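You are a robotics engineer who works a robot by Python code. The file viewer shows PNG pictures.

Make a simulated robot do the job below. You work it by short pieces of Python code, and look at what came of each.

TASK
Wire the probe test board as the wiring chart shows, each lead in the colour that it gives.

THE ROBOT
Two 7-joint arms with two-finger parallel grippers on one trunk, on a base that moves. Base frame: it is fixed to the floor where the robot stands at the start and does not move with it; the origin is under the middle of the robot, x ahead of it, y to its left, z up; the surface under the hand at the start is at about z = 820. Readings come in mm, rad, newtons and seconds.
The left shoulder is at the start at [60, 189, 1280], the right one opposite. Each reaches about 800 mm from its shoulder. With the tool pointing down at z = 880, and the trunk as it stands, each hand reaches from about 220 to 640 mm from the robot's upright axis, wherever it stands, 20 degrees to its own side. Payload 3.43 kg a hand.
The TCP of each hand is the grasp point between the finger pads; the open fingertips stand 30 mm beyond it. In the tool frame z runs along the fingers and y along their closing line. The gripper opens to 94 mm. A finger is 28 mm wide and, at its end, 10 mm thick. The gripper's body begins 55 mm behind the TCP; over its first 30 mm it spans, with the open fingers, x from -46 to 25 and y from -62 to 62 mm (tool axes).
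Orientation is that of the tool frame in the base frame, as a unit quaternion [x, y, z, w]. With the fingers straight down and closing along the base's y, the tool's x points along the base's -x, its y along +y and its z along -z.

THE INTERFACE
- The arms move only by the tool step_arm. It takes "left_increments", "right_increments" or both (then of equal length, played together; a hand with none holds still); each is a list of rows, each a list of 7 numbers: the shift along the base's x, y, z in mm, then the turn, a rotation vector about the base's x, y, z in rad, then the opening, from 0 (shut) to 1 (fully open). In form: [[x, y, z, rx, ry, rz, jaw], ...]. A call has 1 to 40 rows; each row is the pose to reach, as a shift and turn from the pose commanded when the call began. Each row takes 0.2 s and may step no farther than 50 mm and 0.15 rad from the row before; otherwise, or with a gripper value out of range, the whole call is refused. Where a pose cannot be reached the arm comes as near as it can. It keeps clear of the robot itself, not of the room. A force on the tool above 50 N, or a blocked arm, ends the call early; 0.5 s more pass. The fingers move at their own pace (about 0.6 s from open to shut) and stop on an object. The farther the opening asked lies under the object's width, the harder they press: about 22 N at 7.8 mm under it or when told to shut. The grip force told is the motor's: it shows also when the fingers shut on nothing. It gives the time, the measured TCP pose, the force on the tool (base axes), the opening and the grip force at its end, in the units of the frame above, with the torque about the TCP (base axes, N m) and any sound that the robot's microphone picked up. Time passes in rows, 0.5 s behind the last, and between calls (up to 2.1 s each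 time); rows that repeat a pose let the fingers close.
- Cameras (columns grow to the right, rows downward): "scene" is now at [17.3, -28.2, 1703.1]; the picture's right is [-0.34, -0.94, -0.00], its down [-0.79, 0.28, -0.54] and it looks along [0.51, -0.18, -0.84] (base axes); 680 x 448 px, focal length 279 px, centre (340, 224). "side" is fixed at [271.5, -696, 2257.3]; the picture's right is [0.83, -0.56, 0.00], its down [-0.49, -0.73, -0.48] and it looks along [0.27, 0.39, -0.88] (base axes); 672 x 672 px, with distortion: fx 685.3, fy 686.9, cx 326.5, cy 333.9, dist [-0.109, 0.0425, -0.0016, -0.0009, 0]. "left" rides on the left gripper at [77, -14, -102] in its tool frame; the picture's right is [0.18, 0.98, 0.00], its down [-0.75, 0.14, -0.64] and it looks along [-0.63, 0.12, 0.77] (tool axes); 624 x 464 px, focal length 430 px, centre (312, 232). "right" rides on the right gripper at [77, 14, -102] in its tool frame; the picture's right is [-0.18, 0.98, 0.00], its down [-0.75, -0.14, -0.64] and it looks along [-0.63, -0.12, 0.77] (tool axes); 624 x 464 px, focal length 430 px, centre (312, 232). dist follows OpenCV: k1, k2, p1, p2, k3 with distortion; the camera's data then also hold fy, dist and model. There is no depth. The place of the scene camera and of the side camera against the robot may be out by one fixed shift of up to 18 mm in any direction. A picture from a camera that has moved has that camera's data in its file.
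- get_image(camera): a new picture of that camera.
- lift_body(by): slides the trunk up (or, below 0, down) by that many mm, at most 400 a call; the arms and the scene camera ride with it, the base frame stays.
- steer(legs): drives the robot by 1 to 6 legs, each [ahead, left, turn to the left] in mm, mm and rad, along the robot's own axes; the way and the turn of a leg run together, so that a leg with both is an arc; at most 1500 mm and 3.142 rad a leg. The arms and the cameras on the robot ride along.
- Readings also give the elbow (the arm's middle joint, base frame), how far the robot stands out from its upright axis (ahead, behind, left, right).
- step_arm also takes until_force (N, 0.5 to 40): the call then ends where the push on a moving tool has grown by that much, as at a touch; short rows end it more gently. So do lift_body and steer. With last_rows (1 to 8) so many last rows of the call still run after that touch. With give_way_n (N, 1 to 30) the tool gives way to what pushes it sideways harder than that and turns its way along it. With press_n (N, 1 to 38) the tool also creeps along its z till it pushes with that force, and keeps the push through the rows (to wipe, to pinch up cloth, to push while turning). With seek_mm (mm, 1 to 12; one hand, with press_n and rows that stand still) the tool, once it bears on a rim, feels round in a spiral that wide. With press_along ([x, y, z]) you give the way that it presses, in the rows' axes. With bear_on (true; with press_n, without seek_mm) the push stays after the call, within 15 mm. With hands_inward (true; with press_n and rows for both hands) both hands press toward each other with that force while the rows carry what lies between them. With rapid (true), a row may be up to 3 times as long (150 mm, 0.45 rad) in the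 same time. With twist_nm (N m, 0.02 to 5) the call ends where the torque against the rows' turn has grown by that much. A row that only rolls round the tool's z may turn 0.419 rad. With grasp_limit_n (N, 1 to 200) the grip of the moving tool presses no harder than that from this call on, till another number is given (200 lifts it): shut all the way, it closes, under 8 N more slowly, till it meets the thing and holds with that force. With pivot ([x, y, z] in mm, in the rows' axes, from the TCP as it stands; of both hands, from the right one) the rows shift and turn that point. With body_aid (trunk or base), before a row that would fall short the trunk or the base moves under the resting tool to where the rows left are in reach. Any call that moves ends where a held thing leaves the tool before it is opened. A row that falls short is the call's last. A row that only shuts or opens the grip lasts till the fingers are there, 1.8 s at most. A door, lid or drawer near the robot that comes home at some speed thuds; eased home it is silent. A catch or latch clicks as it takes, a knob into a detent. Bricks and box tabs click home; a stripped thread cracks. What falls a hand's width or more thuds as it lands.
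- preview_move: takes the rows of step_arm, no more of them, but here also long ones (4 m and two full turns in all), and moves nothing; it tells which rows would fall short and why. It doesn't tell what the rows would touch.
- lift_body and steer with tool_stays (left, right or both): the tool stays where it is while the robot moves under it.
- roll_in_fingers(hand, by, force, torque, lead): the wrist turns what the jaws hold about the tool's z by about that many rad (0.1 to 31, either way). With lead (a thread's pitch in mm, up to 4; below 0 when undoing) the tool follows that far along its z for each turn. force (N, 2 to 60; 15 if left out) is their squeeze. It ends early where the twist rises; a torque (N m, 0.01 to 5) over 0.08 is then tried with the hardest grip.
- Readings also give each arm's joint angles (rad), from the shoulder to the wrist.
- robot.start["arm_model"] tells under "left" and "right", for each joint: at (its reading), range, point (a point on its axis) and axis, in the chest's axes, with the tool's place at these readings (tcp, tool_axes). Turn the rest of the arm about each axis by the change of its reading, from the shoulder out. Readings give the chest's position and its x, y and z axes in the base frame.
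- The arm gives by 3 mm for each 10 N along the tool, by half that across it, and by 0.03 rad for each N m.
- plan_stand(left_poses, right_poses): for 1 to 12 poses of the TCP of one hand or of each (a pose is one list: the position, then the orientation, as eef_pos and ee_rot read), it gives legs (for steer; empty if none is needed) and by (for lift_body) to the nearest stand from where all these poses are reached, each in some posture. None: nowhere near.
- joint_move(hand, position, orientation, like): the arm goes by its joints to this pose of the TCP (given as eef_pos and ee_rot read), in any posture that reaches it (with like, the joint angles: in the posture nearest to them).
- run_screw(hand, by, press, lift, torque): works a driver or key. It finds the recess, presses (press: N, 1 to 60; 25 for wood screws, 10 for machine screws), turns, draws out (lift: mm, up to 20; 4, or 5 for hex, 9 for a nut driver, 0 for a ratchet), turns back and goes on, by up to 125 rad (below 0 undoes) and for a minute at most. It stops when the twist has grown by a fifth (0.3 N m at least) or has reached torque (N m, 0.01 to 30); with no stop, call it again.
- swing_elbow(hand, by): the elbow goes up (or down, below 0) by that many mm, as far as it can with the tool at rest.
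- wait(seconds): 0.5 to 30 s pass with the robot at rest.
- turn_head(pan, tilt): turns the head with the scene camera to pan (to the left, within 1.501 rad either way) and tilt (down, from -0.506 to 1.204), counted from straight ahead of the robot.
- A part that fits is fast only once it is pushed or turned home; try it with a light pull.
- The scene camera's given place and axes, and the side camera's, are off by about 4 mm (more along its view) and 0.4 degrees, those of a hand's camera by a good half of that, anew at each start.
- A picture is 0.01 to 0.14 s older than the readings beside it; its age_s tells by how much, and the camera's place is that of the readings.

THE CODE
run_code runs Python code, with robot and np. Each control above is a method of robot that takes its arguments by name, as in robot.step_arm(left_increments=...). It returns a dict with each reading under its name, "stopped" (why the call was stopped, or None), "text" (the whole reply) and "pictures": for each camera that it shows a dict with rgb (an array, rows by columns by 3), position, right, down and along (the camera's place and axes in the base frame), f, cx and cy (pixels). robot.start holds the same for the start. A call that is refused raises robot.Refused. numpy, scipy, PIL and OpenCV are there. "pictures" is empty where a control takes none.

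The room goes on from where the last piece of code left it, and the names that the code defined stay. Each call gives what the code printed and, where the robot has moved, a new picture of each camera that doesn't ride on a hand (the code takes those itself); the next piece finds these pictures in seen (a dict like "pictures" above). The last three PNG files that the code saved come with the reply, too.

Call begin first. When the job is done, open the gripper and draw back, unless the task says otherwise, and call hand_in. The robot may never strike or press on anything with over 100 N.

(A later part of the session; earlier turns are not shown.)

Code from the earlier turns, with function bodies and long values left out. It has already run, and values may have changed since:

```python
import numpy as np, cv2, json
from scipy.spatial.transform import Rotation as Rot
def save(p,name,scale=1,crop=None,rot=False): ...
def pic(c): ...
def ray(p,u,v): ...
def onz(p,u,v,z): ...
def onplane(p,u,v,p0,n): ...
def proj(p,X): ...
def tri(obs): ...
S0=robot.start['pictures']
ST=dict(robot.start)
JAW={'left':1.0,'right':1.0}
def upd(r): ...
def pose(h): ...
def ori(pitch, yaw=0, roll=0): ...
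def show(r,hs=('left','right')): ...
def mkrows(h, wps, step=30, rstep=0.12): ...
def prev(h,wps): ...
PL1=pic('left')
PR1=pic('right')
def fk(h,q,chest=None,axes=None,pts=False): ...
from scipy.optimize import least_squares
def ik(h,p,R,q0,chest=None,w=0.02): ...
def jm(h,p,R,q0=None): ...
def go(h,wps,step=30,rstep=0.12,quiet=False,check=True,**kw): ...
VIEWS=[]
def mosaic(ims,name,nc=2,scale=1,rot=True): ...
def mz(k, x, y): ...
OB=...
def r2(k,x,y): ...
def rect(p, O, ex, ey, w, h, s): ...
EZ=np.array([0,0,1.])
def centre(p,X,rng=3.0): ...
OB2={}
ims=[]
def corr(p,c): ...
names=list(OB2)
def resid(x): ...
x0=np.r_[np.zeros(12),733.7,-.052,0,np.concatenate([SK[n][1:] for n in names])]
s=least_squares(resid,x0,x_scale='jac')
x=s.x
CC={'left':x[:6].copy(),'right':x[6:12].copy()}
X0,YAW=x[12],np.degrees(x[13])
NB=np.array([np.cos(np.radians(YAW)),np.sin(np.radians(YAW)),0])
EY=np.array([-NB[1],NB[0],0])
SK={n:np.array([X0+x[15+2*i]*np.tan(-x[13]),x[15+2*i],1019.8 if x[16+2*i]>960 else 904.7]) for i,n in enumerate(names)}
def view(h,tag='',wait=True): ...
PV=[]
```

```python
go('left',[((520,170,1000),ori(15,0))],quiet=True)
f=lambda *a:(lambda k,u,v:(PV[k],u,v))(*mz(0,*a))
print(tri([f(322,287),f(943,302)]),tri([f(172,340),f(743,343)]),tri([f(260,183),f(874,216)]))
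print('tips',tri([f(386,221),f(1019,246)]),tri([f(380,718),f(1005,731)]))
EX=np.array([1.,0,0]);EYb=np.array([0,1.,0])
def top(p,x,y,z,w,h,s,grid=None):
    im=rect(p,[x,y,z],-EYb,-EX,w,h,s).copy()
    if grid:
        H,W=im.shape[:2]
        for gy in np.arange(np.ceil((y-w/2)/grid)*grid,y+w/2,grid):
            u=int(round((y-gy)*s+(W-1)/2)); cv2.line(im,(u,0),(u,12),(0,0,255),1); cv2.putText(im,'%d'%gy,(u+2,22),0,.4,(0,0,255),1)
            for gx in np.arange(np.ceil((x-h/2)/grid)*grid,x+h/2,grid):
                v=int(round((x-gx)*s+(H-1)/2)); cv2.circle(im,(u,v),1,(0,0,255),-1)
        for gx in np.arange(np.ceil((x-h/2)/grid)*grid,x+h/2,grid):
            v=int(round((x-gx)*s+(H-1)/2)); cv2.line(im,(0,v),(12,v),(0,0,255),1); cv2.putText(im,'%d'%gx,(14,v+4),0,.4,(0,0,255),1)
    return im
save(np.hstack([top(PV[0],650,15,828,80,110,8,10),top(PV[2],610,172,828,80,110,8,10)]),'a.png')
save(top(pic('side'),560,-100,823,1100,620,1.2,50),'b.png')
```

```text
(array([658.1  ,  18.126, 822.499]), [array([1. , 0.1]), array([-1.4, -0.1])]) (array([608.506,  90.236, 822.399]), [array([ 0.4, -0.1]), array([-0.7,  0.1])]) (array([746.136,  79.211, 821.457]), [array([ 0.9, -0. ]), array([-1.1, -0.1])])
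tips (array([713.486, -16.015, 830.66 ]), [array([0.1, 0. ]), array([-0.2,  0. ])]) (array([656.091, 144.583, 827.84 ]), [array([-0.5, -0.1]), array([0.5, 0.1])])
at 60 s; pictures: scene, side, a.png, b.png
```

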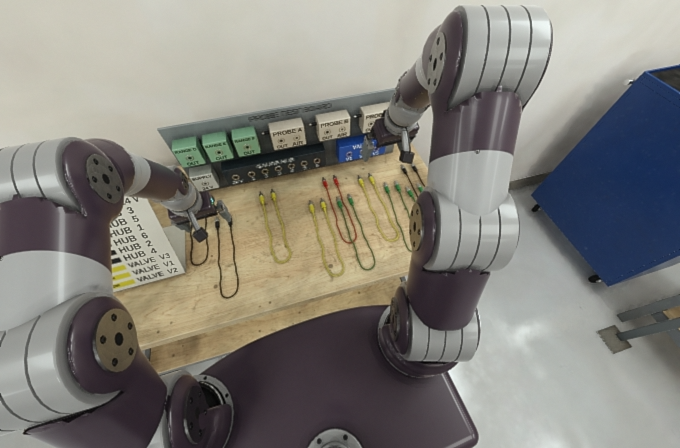

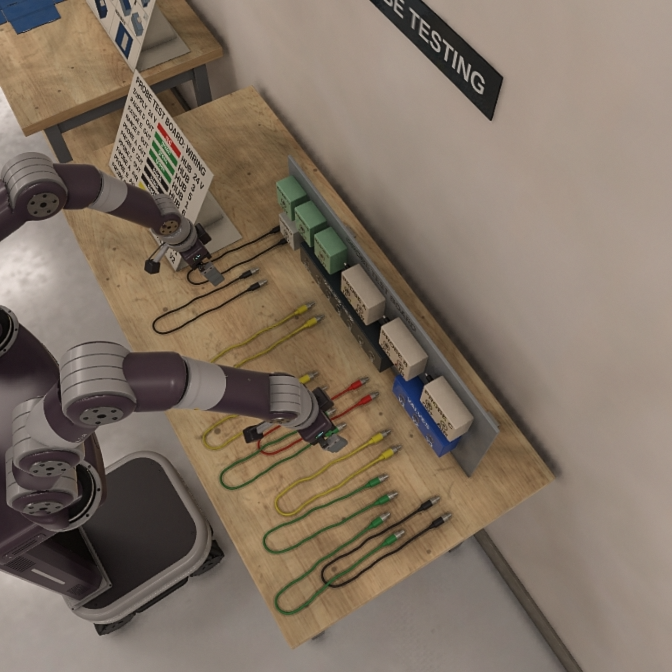

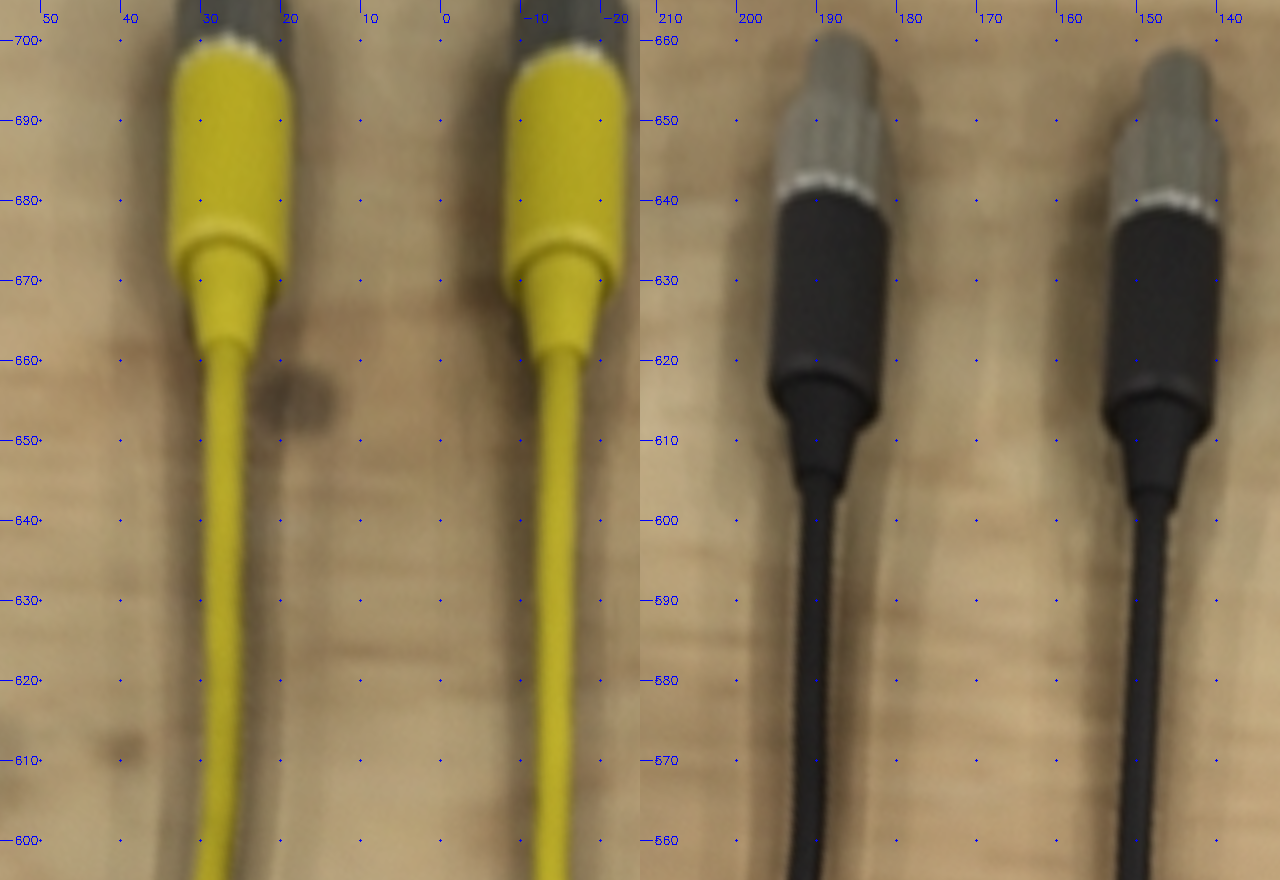

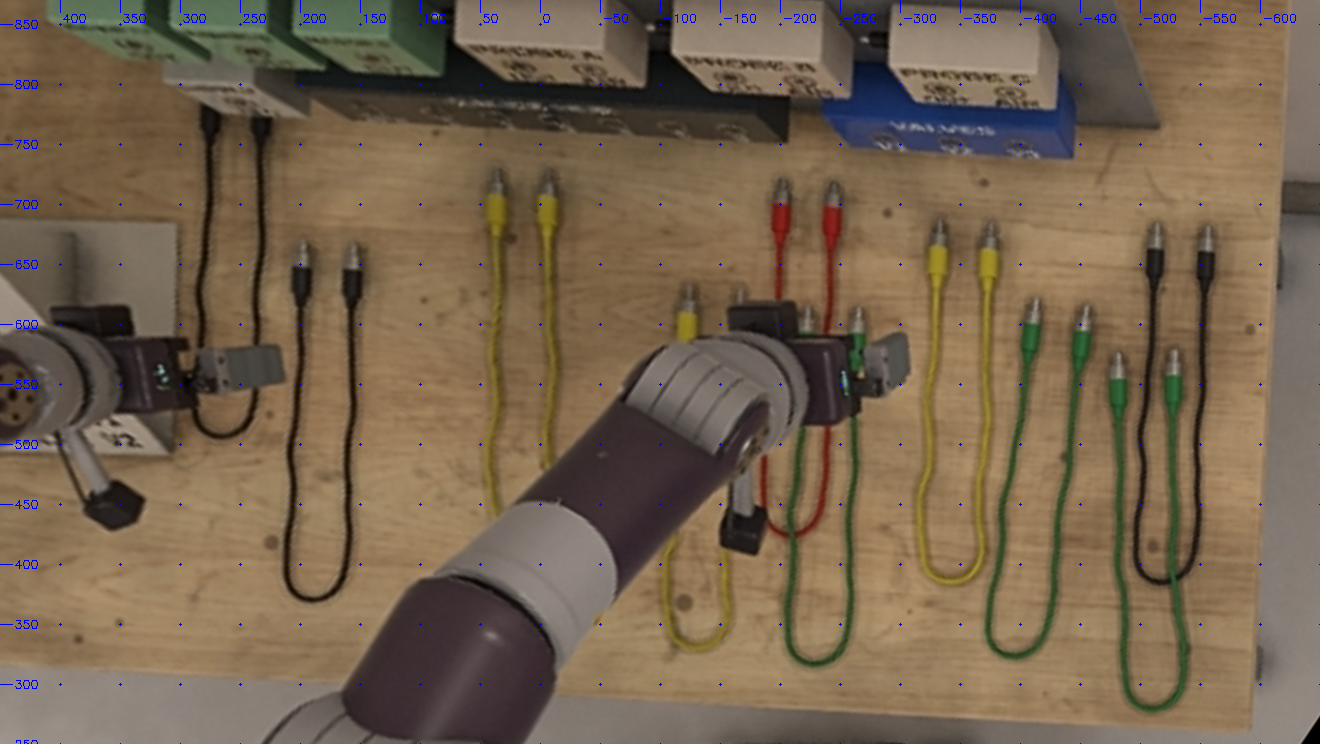

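```python
TZ=822.0
go('right',[((560,-365,960),ori(10,0))],quiet=True)
P=view('right'); p0,R0_=P['pose']
im=cv2.resize(P['rgb'],None,fx=2,fy=2,interpolation=cv2.INTER_CUBIC)
for sx in(-14,14):
    for sy in(-47,47):
        for sz in (30,0):
            uv=proj(P,p0+R0_.apply([sx,sy,sz])); cv2.circle(im,(int(uv[0]*2+.5),int(uv[1]*2+.5)),3,(255,0,0) if sz else (0,0,255),-1)
save(im,'a.png',rot=True)
save(top(P,620,-363,829,110,130,8,10),'b.png')
save(seen['side'],'c.png',8,(150,170,270,280))
```

```text
at 63 s; pictures: scene, side, a.png, b.png, c.png
```

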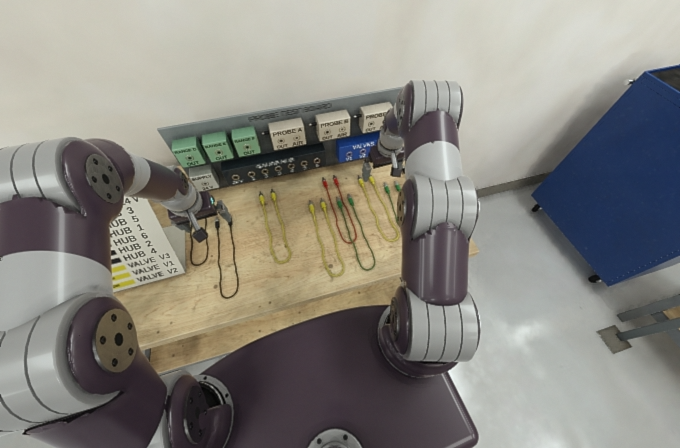

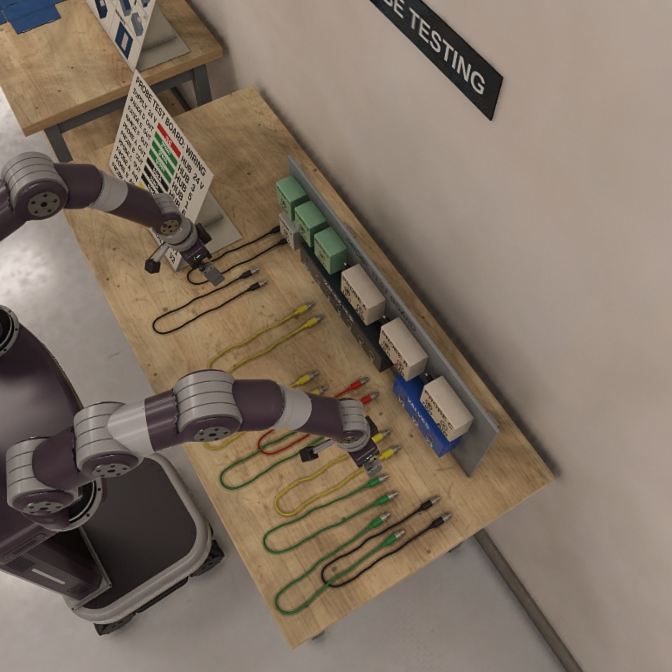

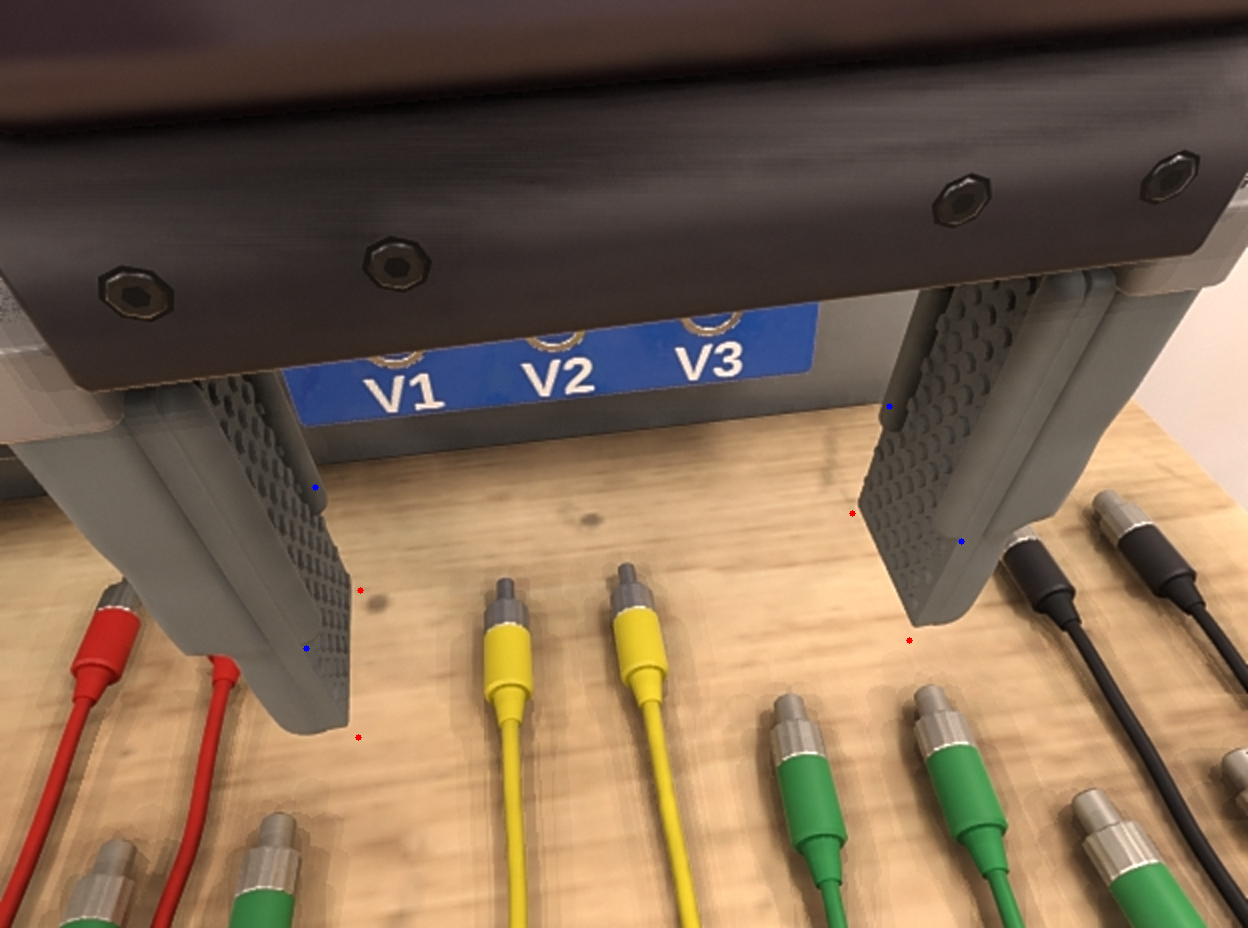

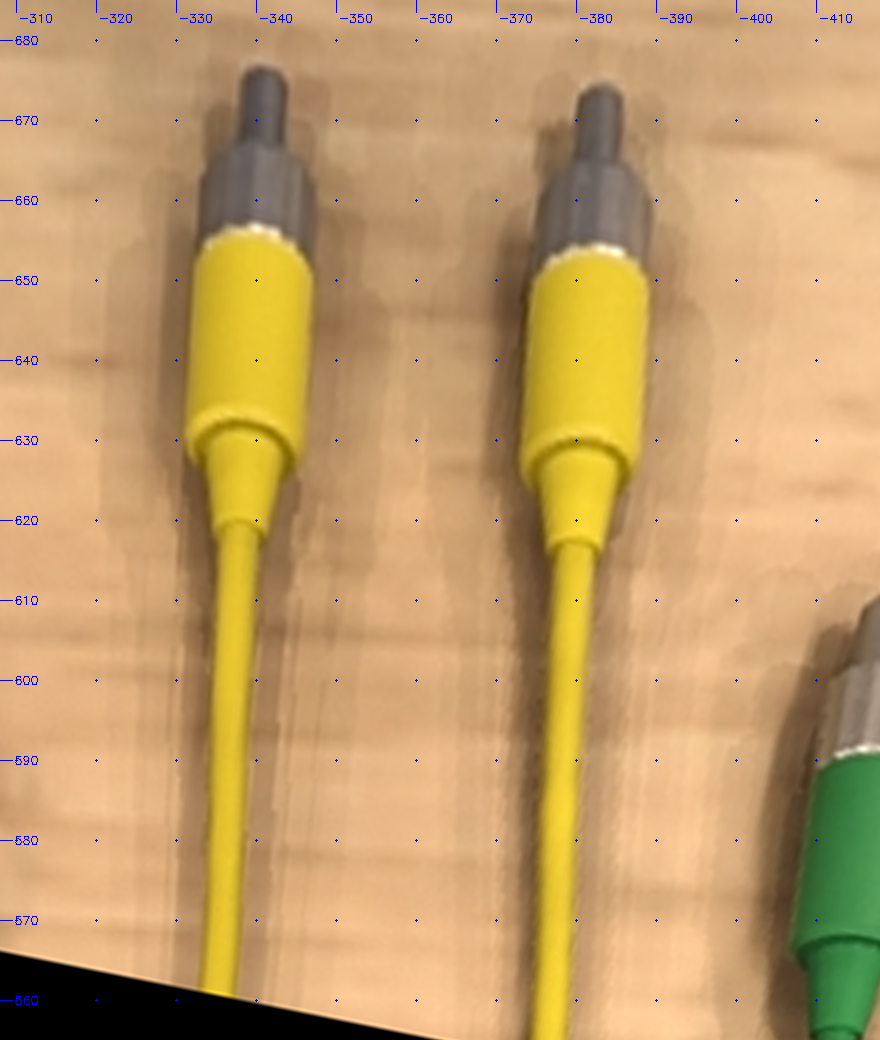

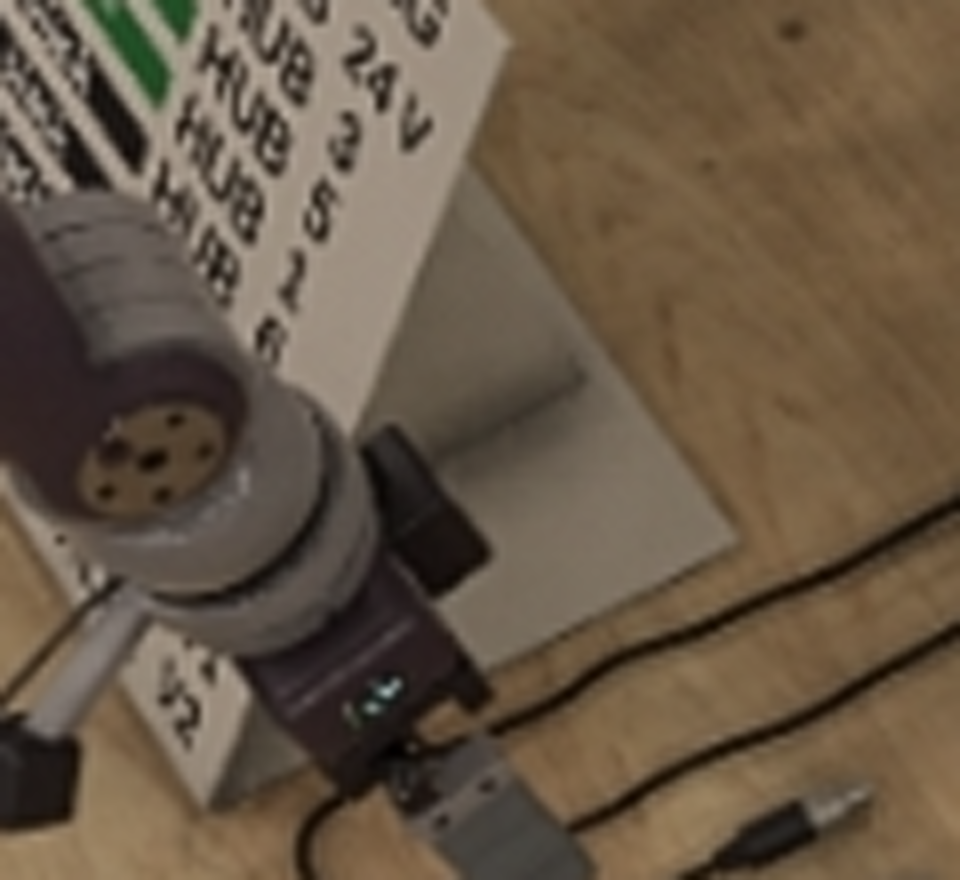

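```python
sd=S0['side']
pts=[(SK['V1'],(230+516/3-.33,140+778/3-.33)),(SK['V2'],(230+555/3-.33,140+840/3-.33)),(SK['V3'],(230+598/3-.33,140+900/3-.33)),(SK['Ca'],(230+640/3-.33,140+857/3-.33)),(SK['Co'],(230+596/3-.33,140+794/3-.33)),(SK['Ao'],(230+350/3-.33,140+456/3-.33)),(SK['D'],(230+161/3-.33,140+188/3-.33)),(SK['H6'],(230+426/3-.33,140+648/3-.33))]
for Xt,Xs in [((625,188.5),(636,198)),((623,146.5),(633,156.5)),((683,26.3),(693,37)),((682,-15.5),(692,-6)),((639.5,-339),(651,-331)),((637.5,-381),(650,-374))]:
    pts.append((np.array([*Xt,829.]),proj(sd,[*Xs,823])))
s=least_squares(lambda c:np.r_[np.concatenate([proj(corr(sd,c),X)-uv for X,uv in pts])/.5,c[:3]/12,c[3:]/.007],np.zeros(6),x_scale='jac')
CC['side']=s.x; print(s.x,np.abs(s.fun[:-6]).max()*.5)
def side(): return corr(pic('side'),CC['side'])
P=side(); im=cv2.resize(P['rgb'],None,fx=8,fy=8,interpolation=cv2.INTER_CUBIC)
for h in('left','right'):
  p0,R0_=pose(h)
  for X,col in [((-46,-40,-55),(255,0,0)),((25,-40,-55),(255,0,0)),((-46,-40,-85),(255,0,0)),((-60,-22,-85),(0,255,0)),((-60,-22,-120),(0,255,0)),((-60,22,-120),(0,255,0)),((14,-57,30),(0,0,255)),((-14,-57,30),(0,0,255)),((77,14 if h=='right' else -14,-102),(255,255,0))]:
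    uv=proj(P,p0+R0_.apply(X)); cv2.circle(im,(int(uv[0]*8+3.5),int(uv[1]*8+3.5)),4,col,-1)
save(np.hstack([im[200*8:300*8,140*8:230*8],im[385*8:485*8,295*8:395*8]]),'a.png')
```

```text
[-2.227 12.906  5.497  0.002 -0.001 -0.   ] 1.2147238223214458
at 63 s; pictures: a.png
```

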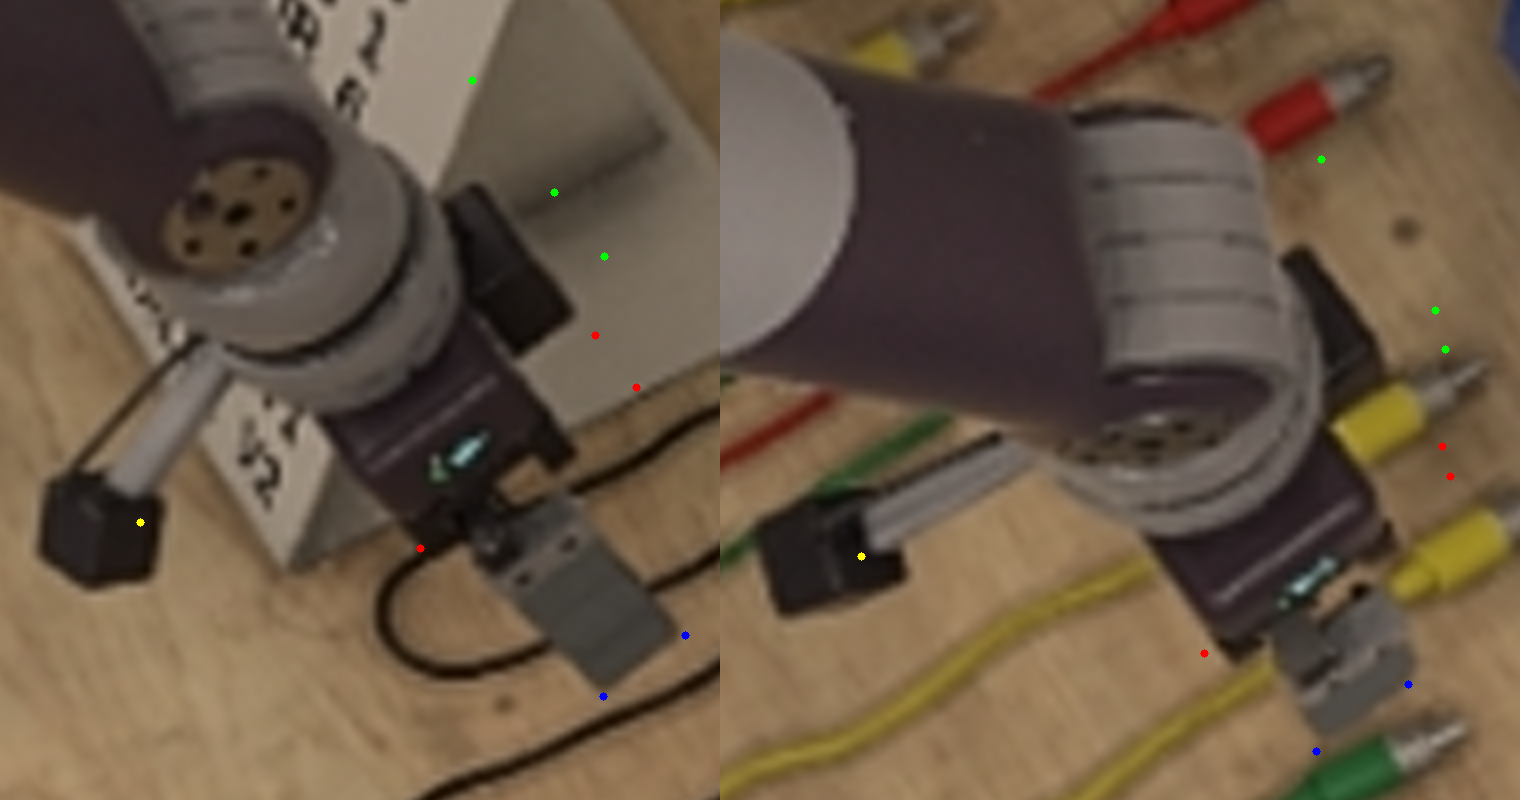

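```python
from scipy.optimize import minimize
PINR={'y':3.0,'k':4.5,'g':4.5,'r':3.5}
def axis(yaw,pit=0):
    a,b=np.radians(yaw),np.radians(pit); return np.array([np.cos(a)*np.cos(b),np.sin(a)*np.cos(b),np.sin(b)])
def circ(N,d,s,r,n=24):
    u=np.cross(d,[0,0,1.]);u/=np.linalg.norm(u);v=np.cross(d,u);t=np.linspace(0,2*np.pi,n,endpoint=False)
    return N+d*s+r*(np.cos(t)[:,None]*u+np.sin(t)[:,None]*v)
def parts(c): return dict(pin=((12,PINR[c]),(0,PINR[c])),nut=((0,7),(-10,7)),body=((-10,7),(-34,7)),boot=((-34,4.8),(-44,3.1)))
def hull(p,N,d,seg): 
    return cv2.convexHull(np.vstack([proj(p,circ(N,d,s,r)) for s,r in seg]).astype(np.float32))[:,0]
def cmask(rgb,c):
    f=rgb.astype(np.float32); R,G,B=f[...,0],f[...,1],f[...,2]; S=R+G+B+15
    if c=='y': m=((G-B)/S-0.17)/0.06
    if c=='g': m=((G-R)/S-0.04)/0.08
    if c=='r': m=((R-G)/S-0.25)/0.12
    if c=='k': m=(260-S)/90
    return np.clip(m+.5,0,1)
def fitplug(ps,c,N,yaw,pit=0,free='xyw',search=0):
    # N = middle of the nut's front face
    if isinstance(ps,dict): ps=[ps]
    N=np.array(N,float); D=[]
    for p in ps:
        uv=proj(p,N+axis(yaw,pit)*-22); rr=int((38+search)*p['f']/np.linalg.norm(N-p['position']))+4
        x0,y0=int(uv[0])-rr,int(uv[1])-rr; k=max(1,int(round(200/(2*rr))))+1
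        M=np.float32([[k,0,-x0*k],[0,k,-y0*k]])
        m=cv2.warpAffine(cmask(p['rgb'],c),M,(2*rr*k,2*rr*k),flags=cv2.INTER_LINEAR,borderValue=0.5)-.5
        D.append((p,x0,y0,k,m))
    def un(v):
        n=N.copy();yw=yaw;pt=pit
        for f,a in zip(free,v):
            if f in'xyz': n['xyz'.index(f)]+=a
            if f=='w': yw+=3*a
            if f=='p': pt+=3*a
        return n,yw,pt
    def cost(v):
        n,yw,pt=un(v); d=axis(yw,pt); tot=0
        for p,x0,y0,k,m in D:
            im=np.zeros(m.shape,np.uint8)
            for part in('body','boot'):
                cv2.fillConvexPoly(im,np.int32(np.round((hull(p,n,d,parts(c)[part])-[x0,y0])*k*16)),255,cv2.LINE_AA,4)
            tot-=(im*m).sum()/255/(k*p['f']/np.linalg.norm(N-p['position']))**2
        return tot
    v=np.zeros(len(free))
    if search:
        g=np.arange(-search,search+.1,3.)
        v=min((np.r_[a,b,w,np.zeros(len(free)-3)] for a in g for b in g for w in(-4,0,4)),key=cost)
    for st in(2.,.6):
        r=minimize(cost,v,method='Nelder-Mead',options=dict(initial_simplex=np.vstack([v,v+np.eye(len(v))*st]),xatol=.03,fatol=.02)); v=r.x
    n,yw,pt=un(v); return n,yw,pt,-r.fun
def overlay(p,c,N,d,k=5,half=48,extra=()):
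    uv=proj(p,N-d*15); rr=int(half*p['f']/np.linalg.norm(N-p['position'])); k=600/(2*rr); x0,y0=uv[0]-rr,uv[1]-rr
    im=cv2.warpAffine(p['rgb'],np.float32([[k,0,-x0*k],[0,k,-y0*k]]),(600,600),flags=cv2.INTER_CUBIC)
    for part,seg in parts(c).items():
        cv2.polylines(im,[np.int32(np.round((hull(p,N,d,seg)-[x0,y0])*k))],True,(0,255,255),1,cv2.LINE_AA)
    for E in extra:
        cv2.polylines(im,[np.int32(np.round((proj(p,E)-[x0,y0])*k))],True,(255,0,255),1,cv2.LINE_AA)
    return im[::-1,::-1] if p.get('hand') else im
P=view('right',wait=False); ims=[]
for pp,c,N,w in[(P,'y',(661,-340,829),-3),(P,'y',(659,-382,829),-3),(P,'g',(597,-416,829),-5),(PV[2],'k',(646,146,829),-3)]:
    n,yw,pt,sc_=fitplug(pp,c,N,w); print(n,yw,sc_); ims.append(overlay(pp,c,n,axis(yw)))
mosaic(ims,'a.png',rot=False)
```

```text
[ 659.534 -340.307  829.   ] -3.569740387867005 242.16790434700977
[ 657.075 -381.76   829.   ] -2.9727013181417186 232.6599612944875
[ 596.896 -418.462  829.   ] -8.137860960842076 279.22173768930463
[642.526 145.618 829.   ] -3.965471982872475 233.23088377421684
at 63 s; pictures: a.png
```

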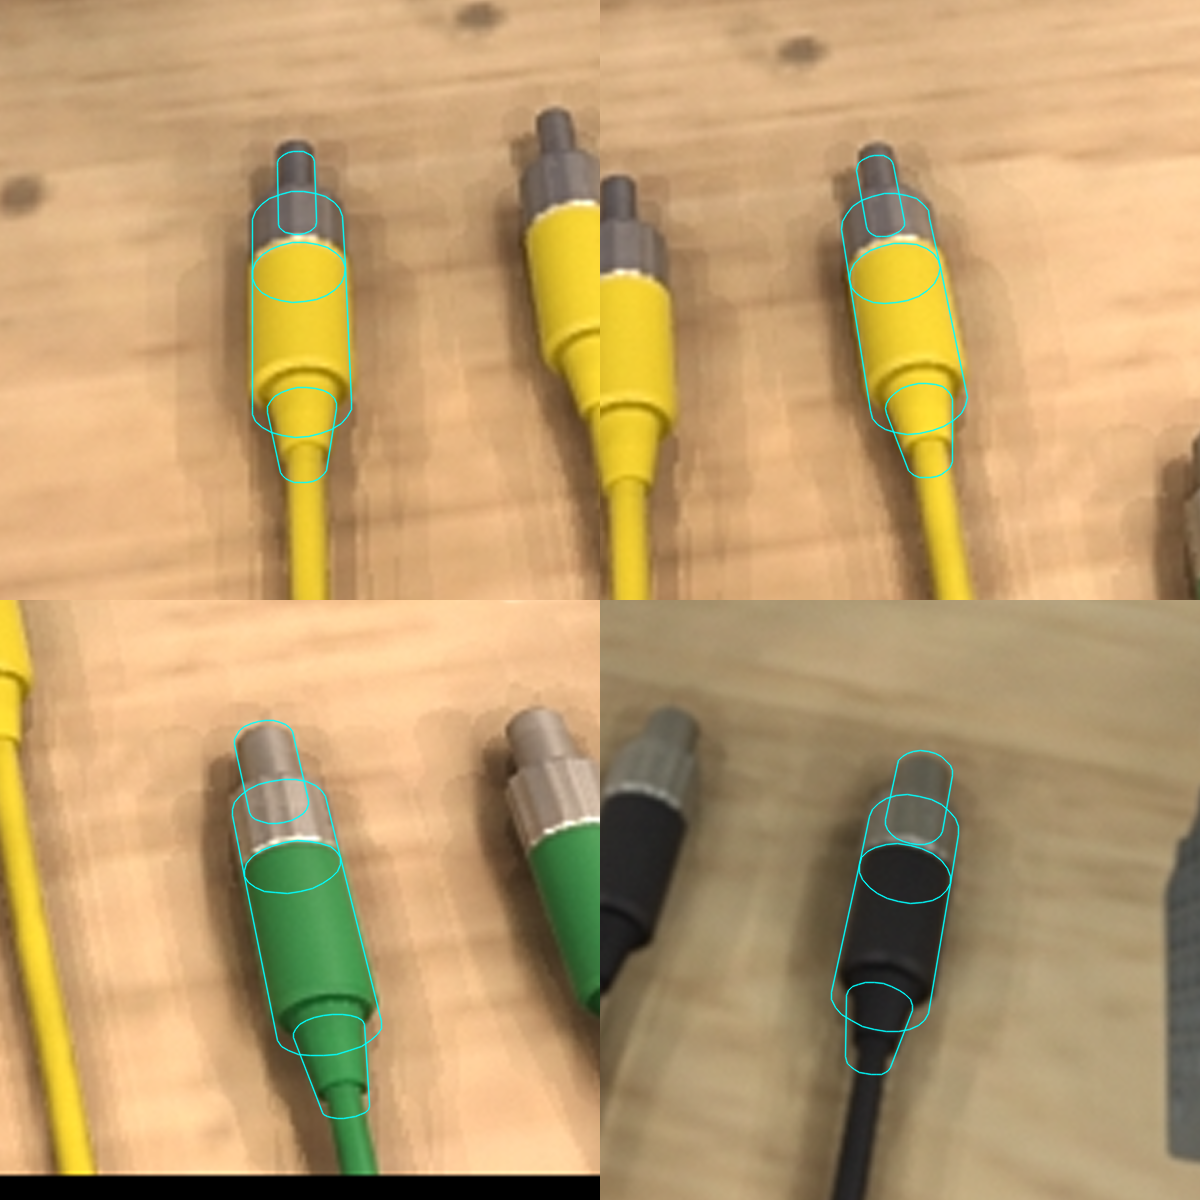

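```python
BR={'y':7.25,'k':6.8,'g':6.8,'r':7.0}; PINL={'y':14,'k':12,'g':12,'r':12}
def parts(c): return dict(pin=((PINL[c],PINR[c]),(0,PINR[c])),nut=((0,BR[c]),(-10,BR[c])),body=((-10,BR[c]),(-33,BR[c])),boot=((-33,4.8),(-43,3.1)))
PIT=27
def fine(h,p,R=None,tol=0.4,n=4,jaw=None):
    p=np.array(p,float)
    for i in range(n):
        if i==0: upd(robot.wait(seconds=0.5))
        pc,Rc=pose(h); Rt=Rc if R is None else R
        e=np.linalg.norm(p-pc); er=(Rt*Rc.inv()).magnitude()
        if e<tol and er<0.006: break
        r=go(h,[(p,Rt,jaw),(p,Rt),(p,Rt)],step=15,quiet=True,check=False)
        if r['stopped']: break
    return np.round(pose(h)[0]-p,1)
def grasp_pose(c,N,yaw,s=-30,clear=1.0):
    d=axis(yaw); p=np.array(N,float)+d*s; p[2]=TZ+LOW+clear; return p,ori(PIT,yaw)
LOW=33.0
h='right';c='y'
N,yw=np.array([659.5,-340.3,829.2]),-3.5
p,R=grasp_pose(c,N,yw)
go(h,[(p+[-10,0,40],R,0.38)]); print(fine(h,p+[0,0,25],R),ST['right_joint angles'])
P=view(h); N,yw,_,sc_=fitplug(P,c,N,yw); print(N,yw,sc_)
save(P,'a.png',2,rot=True); save(overlay(P,c,N,axis(yw)),'b.png')
```

```text
t 64.6 stopped None
  right [617.4, -338.4, 897.3] pitch 26.7 roll -0.3 yaw -3.7 F [0.3, 0.8, -0.3] T [0.0, 0.02, 0.0] w 35.7 g 0.1
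[-0.2 -0.8  0.2] [0.291, 1.187, 0.185, 1.147, 0.531, 0.19, -0.724]
[ 657.881 -338.812  829.2  ] -3.2319039611142095 256.4358166551067
at 69 s; pictures: scene, side, a.png, b.png
```

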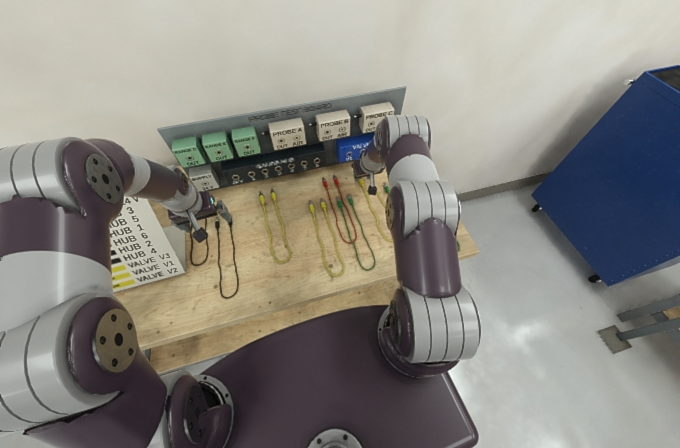

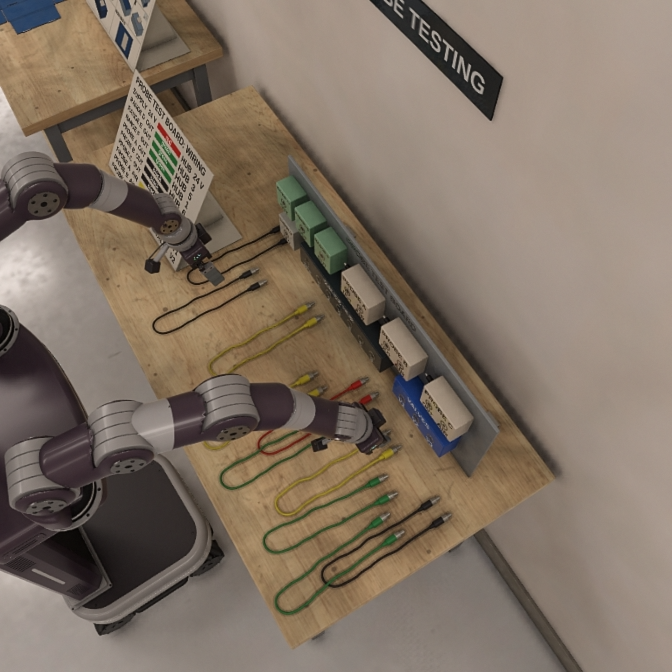

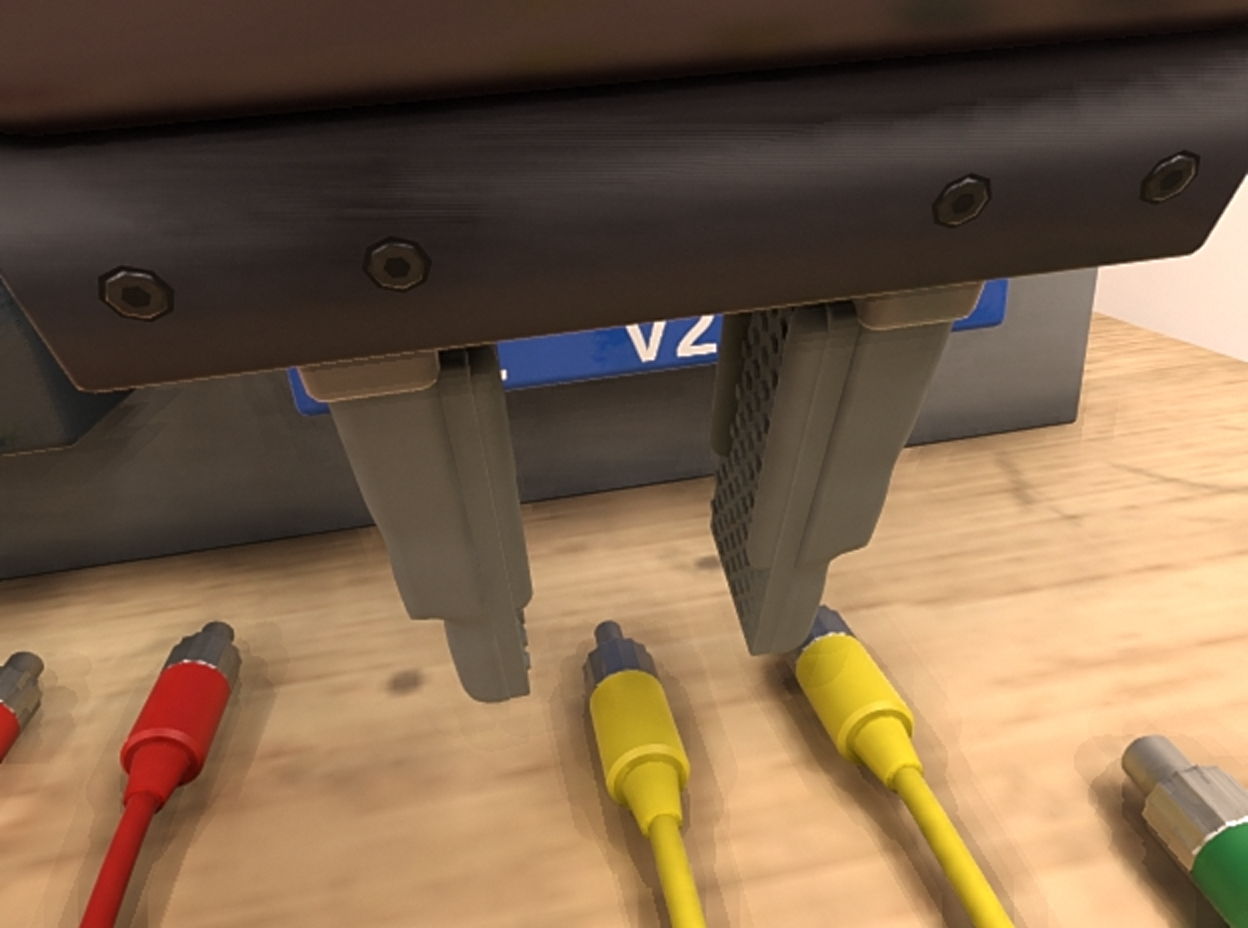

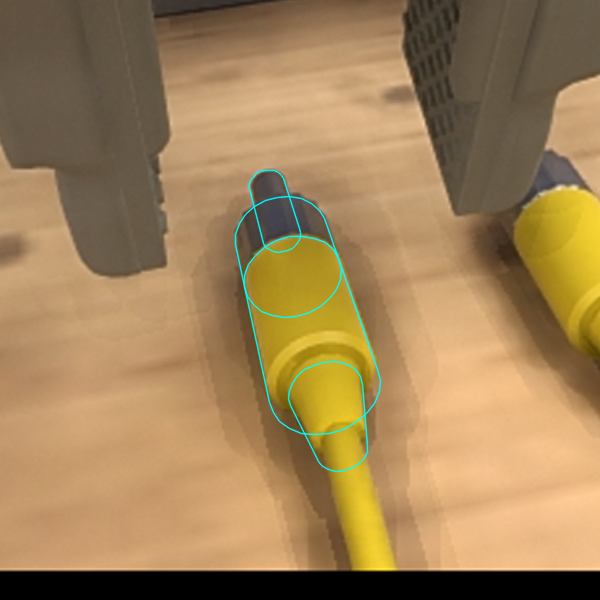

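```python
p,R=grasp_pose(c,N,yw)
go(h,[(p+[0,0,6],R)],step=10)
r=go(h,[(p+[0,0,-7],R)],step=1.5,until_force=3)
print(r['text'])
r=upd(robot.wait(seconds=1)); show(r,(h,))
P=view(h,wait=False); print(fitplug(P,c,N,yw)); save(P,'a.png',2,rot=True)
```

```text
t 69.5 stopped None
  right [627.1, -334.6, 861.9] pitch 26.8 roll 0.2 yaw -3.3 F [-1.0, -0.2, -0.4] T [0.02, -0.03, -0.03] w 35.7 g 0.1
t 71.7 stopped stopped in row 9 (right hand): the force on the tool changed by as much as was asked; the commanded pose now lies on the row's line, as far along as the tool got
  right [628.5, -338.0, 853.2] pitch 27.3 roll 0.1 yaw -3.3 F [0.9, -1.0, 0.7] T [-0.05, -0.07, 0.03] w 35.7 g 0.2
time_s: 71.7
left_eef_pos: [519.3, 167.7, 999.5]
left_ee_rot: [0.002, 0.991, -0.002, 0.132]
left_ft_force: [-0.2, 0.0, -0.1]
left_ft_torque: [0.03, 0.0, 0.02]
left_gripper_width: 93.9
left_gripper_force: 0.0
left_joint angles: [-0.049, 0.389, 0.702, 1.426, -0.021, 0.358, 0.061]
left_elbow: [275.1, 177.1, 1398.3]
right_eef_pos: [628.5, -338.0, 853.2]
right_ee_rot: [0.028, 0.971, -0.006, 0.236]
right_ft_force: [0.9, -1.0, 0.7]
right_ft_torque: [-0.05, -0.07, 0.03]
right_gripper_width: 35.7
right_gripper_force: 0.2
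right_joint angles: [0.295, 1.234, 0.255, 1.045, 0.651, 0.18, -0.855]
right_elbow: [360.0, -281.5, 1237.7]
right joints allow a turn about the tool's z of: [4.014, -2.443]
trunk travel left (down, up): [-780.0, 210.0]
robot x, y, heading: [-0.0, 1.8, 0.002]
stands out: [656.0, 230.0, 257.0, 386.0]
chest position: [3.5, 0.9, 1207.9]
chest axes: [[1.0, 0.0, -0.0024], [0.0, 1.0, 0.0005], [0.0024, -0.0005, 1.0]]
head pan, tilt: [-0.344, 0.995]
stopped in row 9 (right hand): the force on the tool changed by as much as was asked; the commanded pose now lies on the row's line, as far along as the tool got
t 72.7 stopped None
  right [628.5, -338.0, 853.2] pitch 27.3 roll 0.1 yaw -3.3 F [0.3, 0.2, 0.5] T [-0.01, -0.05, 0.01] w 35.7 g 0.1
(array([ 658.342, -338.124,  829.2  ]), np.float64(-2.685800896570564), 0, np.float64(214.5728826480674))
at 73 s; pictures: scene, side, a.png
```

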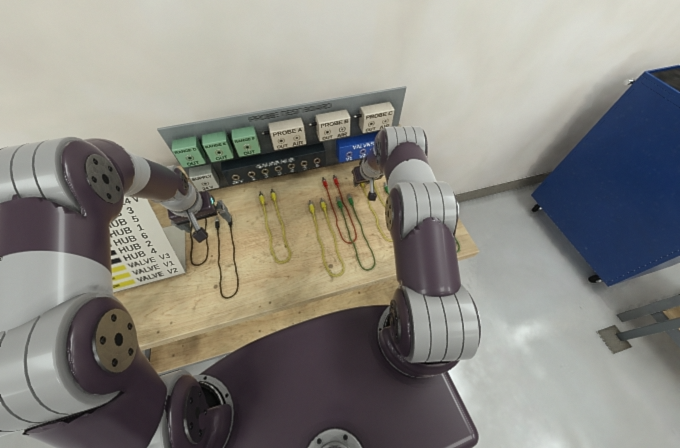

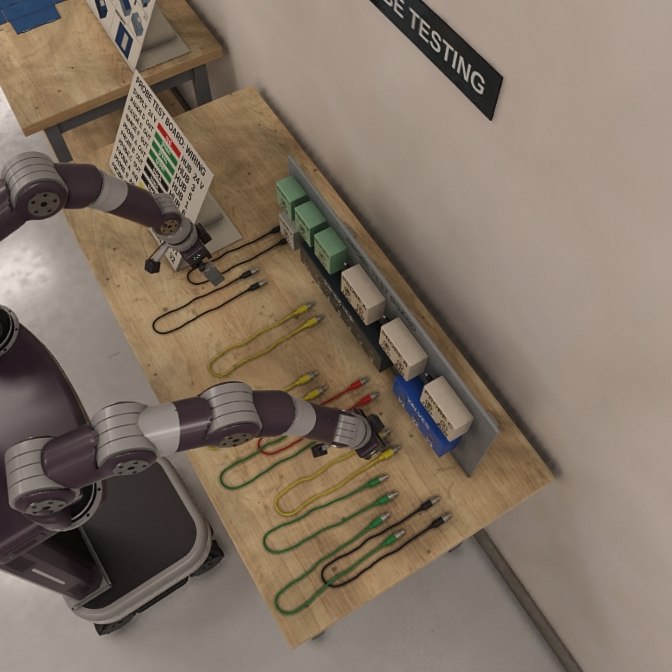

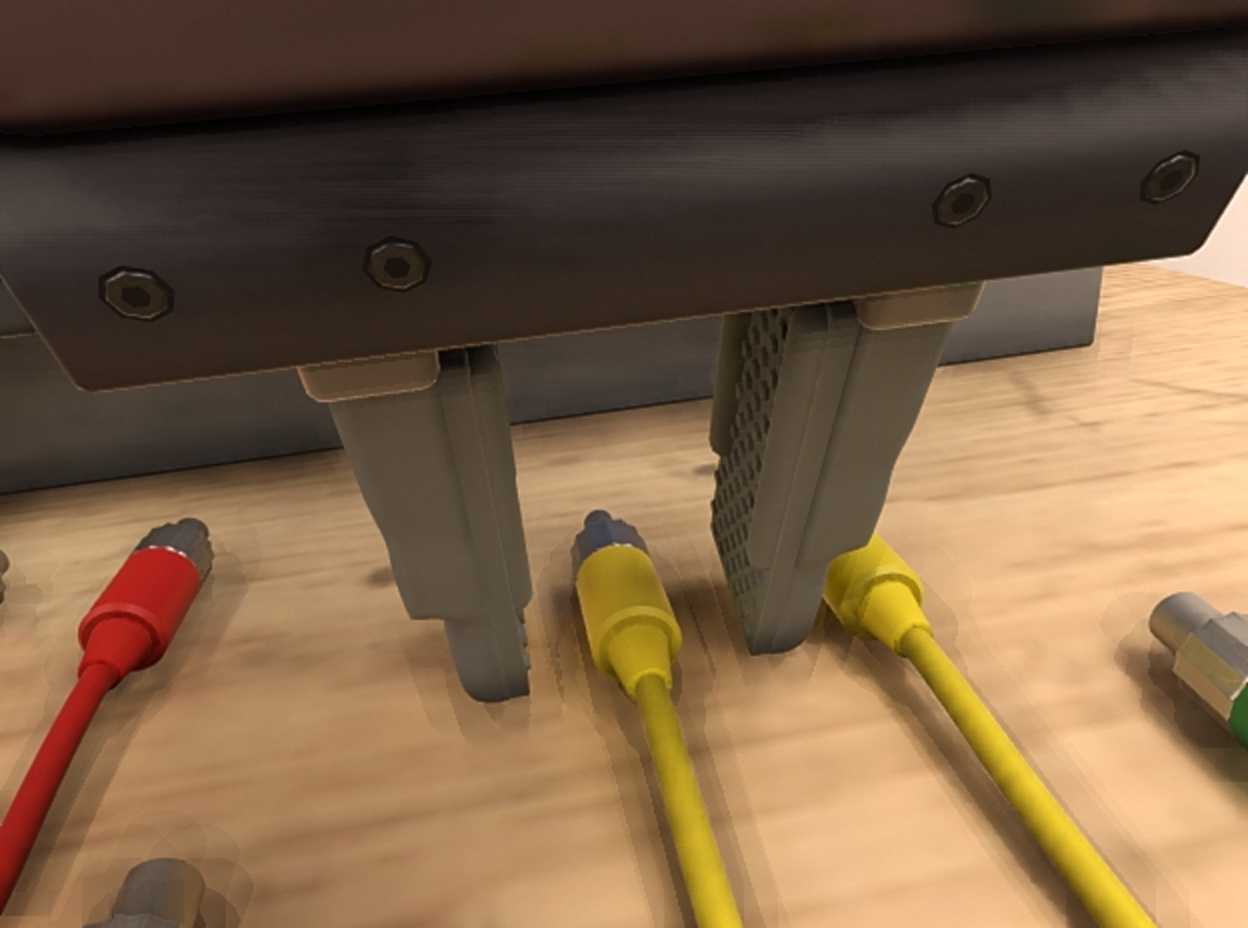

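```python
LOW=31.2
def go(h,wps,step=30,rstep=0.12,quiet=False,check=True,hold=None,**kw):
    rows,j=mkrows(h,wps,step,rstep)
    if hold is None: hold=0 if kw else 3
    assert len(rows)<=40,len(rows)
    rows+= [rows[-1]]*min(hold,40-len(rows))
    if check:
        t=robot.preview_move(**{h+'_increments':rows})['text']
        if 'every row is in reach' not in t: raise RuntimeError(t)
    r=upd(robot.step_arm(**{h+'_increments':rows},**kw)); JAW[h]=j
    if not quiet or r['stopped']: show(r,(h,))
    extra=[k for k in r if k not in robot.start and 'joints allow' not in k]
    for k in extra: print('   ',k,r[k])
    return r
def rel(h,d,jaw=None,**kw): return go(h,[(pose(h)[0]+np.array(d,float),None,jaw)],**kw)
rel(h,[0,0.5,0.7],check=False)
rel(h,[0,0,0],jaw=0,check=False)
P1=view(h); print(P1['pose'][0])
rel(h,[-5,0,50],step=15)
P2=view(h)
save(np.hstack([P1['rgb'][::-1,::-1][200:420,200:420],P2['rgb'][::-1,::-1][200:420,200:420]]),'a.png',3)
```

```text
t 73.6 stopped None
  right [628.2, -337.8, 853.2] pitch 27.3 roll 0.1 yaw -3.3 F [0.0, -0.4, 0.9] T [-0.04, -0.03, -0.02] w 35.7 g 0.2
    left_mean force [0.04, -0.08, -0.1]
    right_mean force [0.58, -0.53, 0.64]
t 74.8 stopped None
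  right [627.5, -337.4, 852.8] pitch 27.2 roll 0.1 yaw -3.3 F [-0.3, 0.3, 0.5] T [0.0, -0.01, 0.02] w 13.4 g 21.8
    left_mean force [-0.27, 0.09, 0.11]
    right_mean force [0.05, -0.21, 0.54]
[ 627.5 -337.4  852.8]
t 76.8 stopped None
  right [622.3, -336.5, 901.9] pitch 27.1 roll -0.0 yaw -3.4 F [-0.3, 0.8, -1.4] T [-0.02, -0.01, 0.03] w 13.4 g 21.7
    left_mean force [-0.17, -0.49, 0.18]
    right_mean force [-0.29, 0.06, 0.08]
at 77 s; pictures: scene, side, a.png
```

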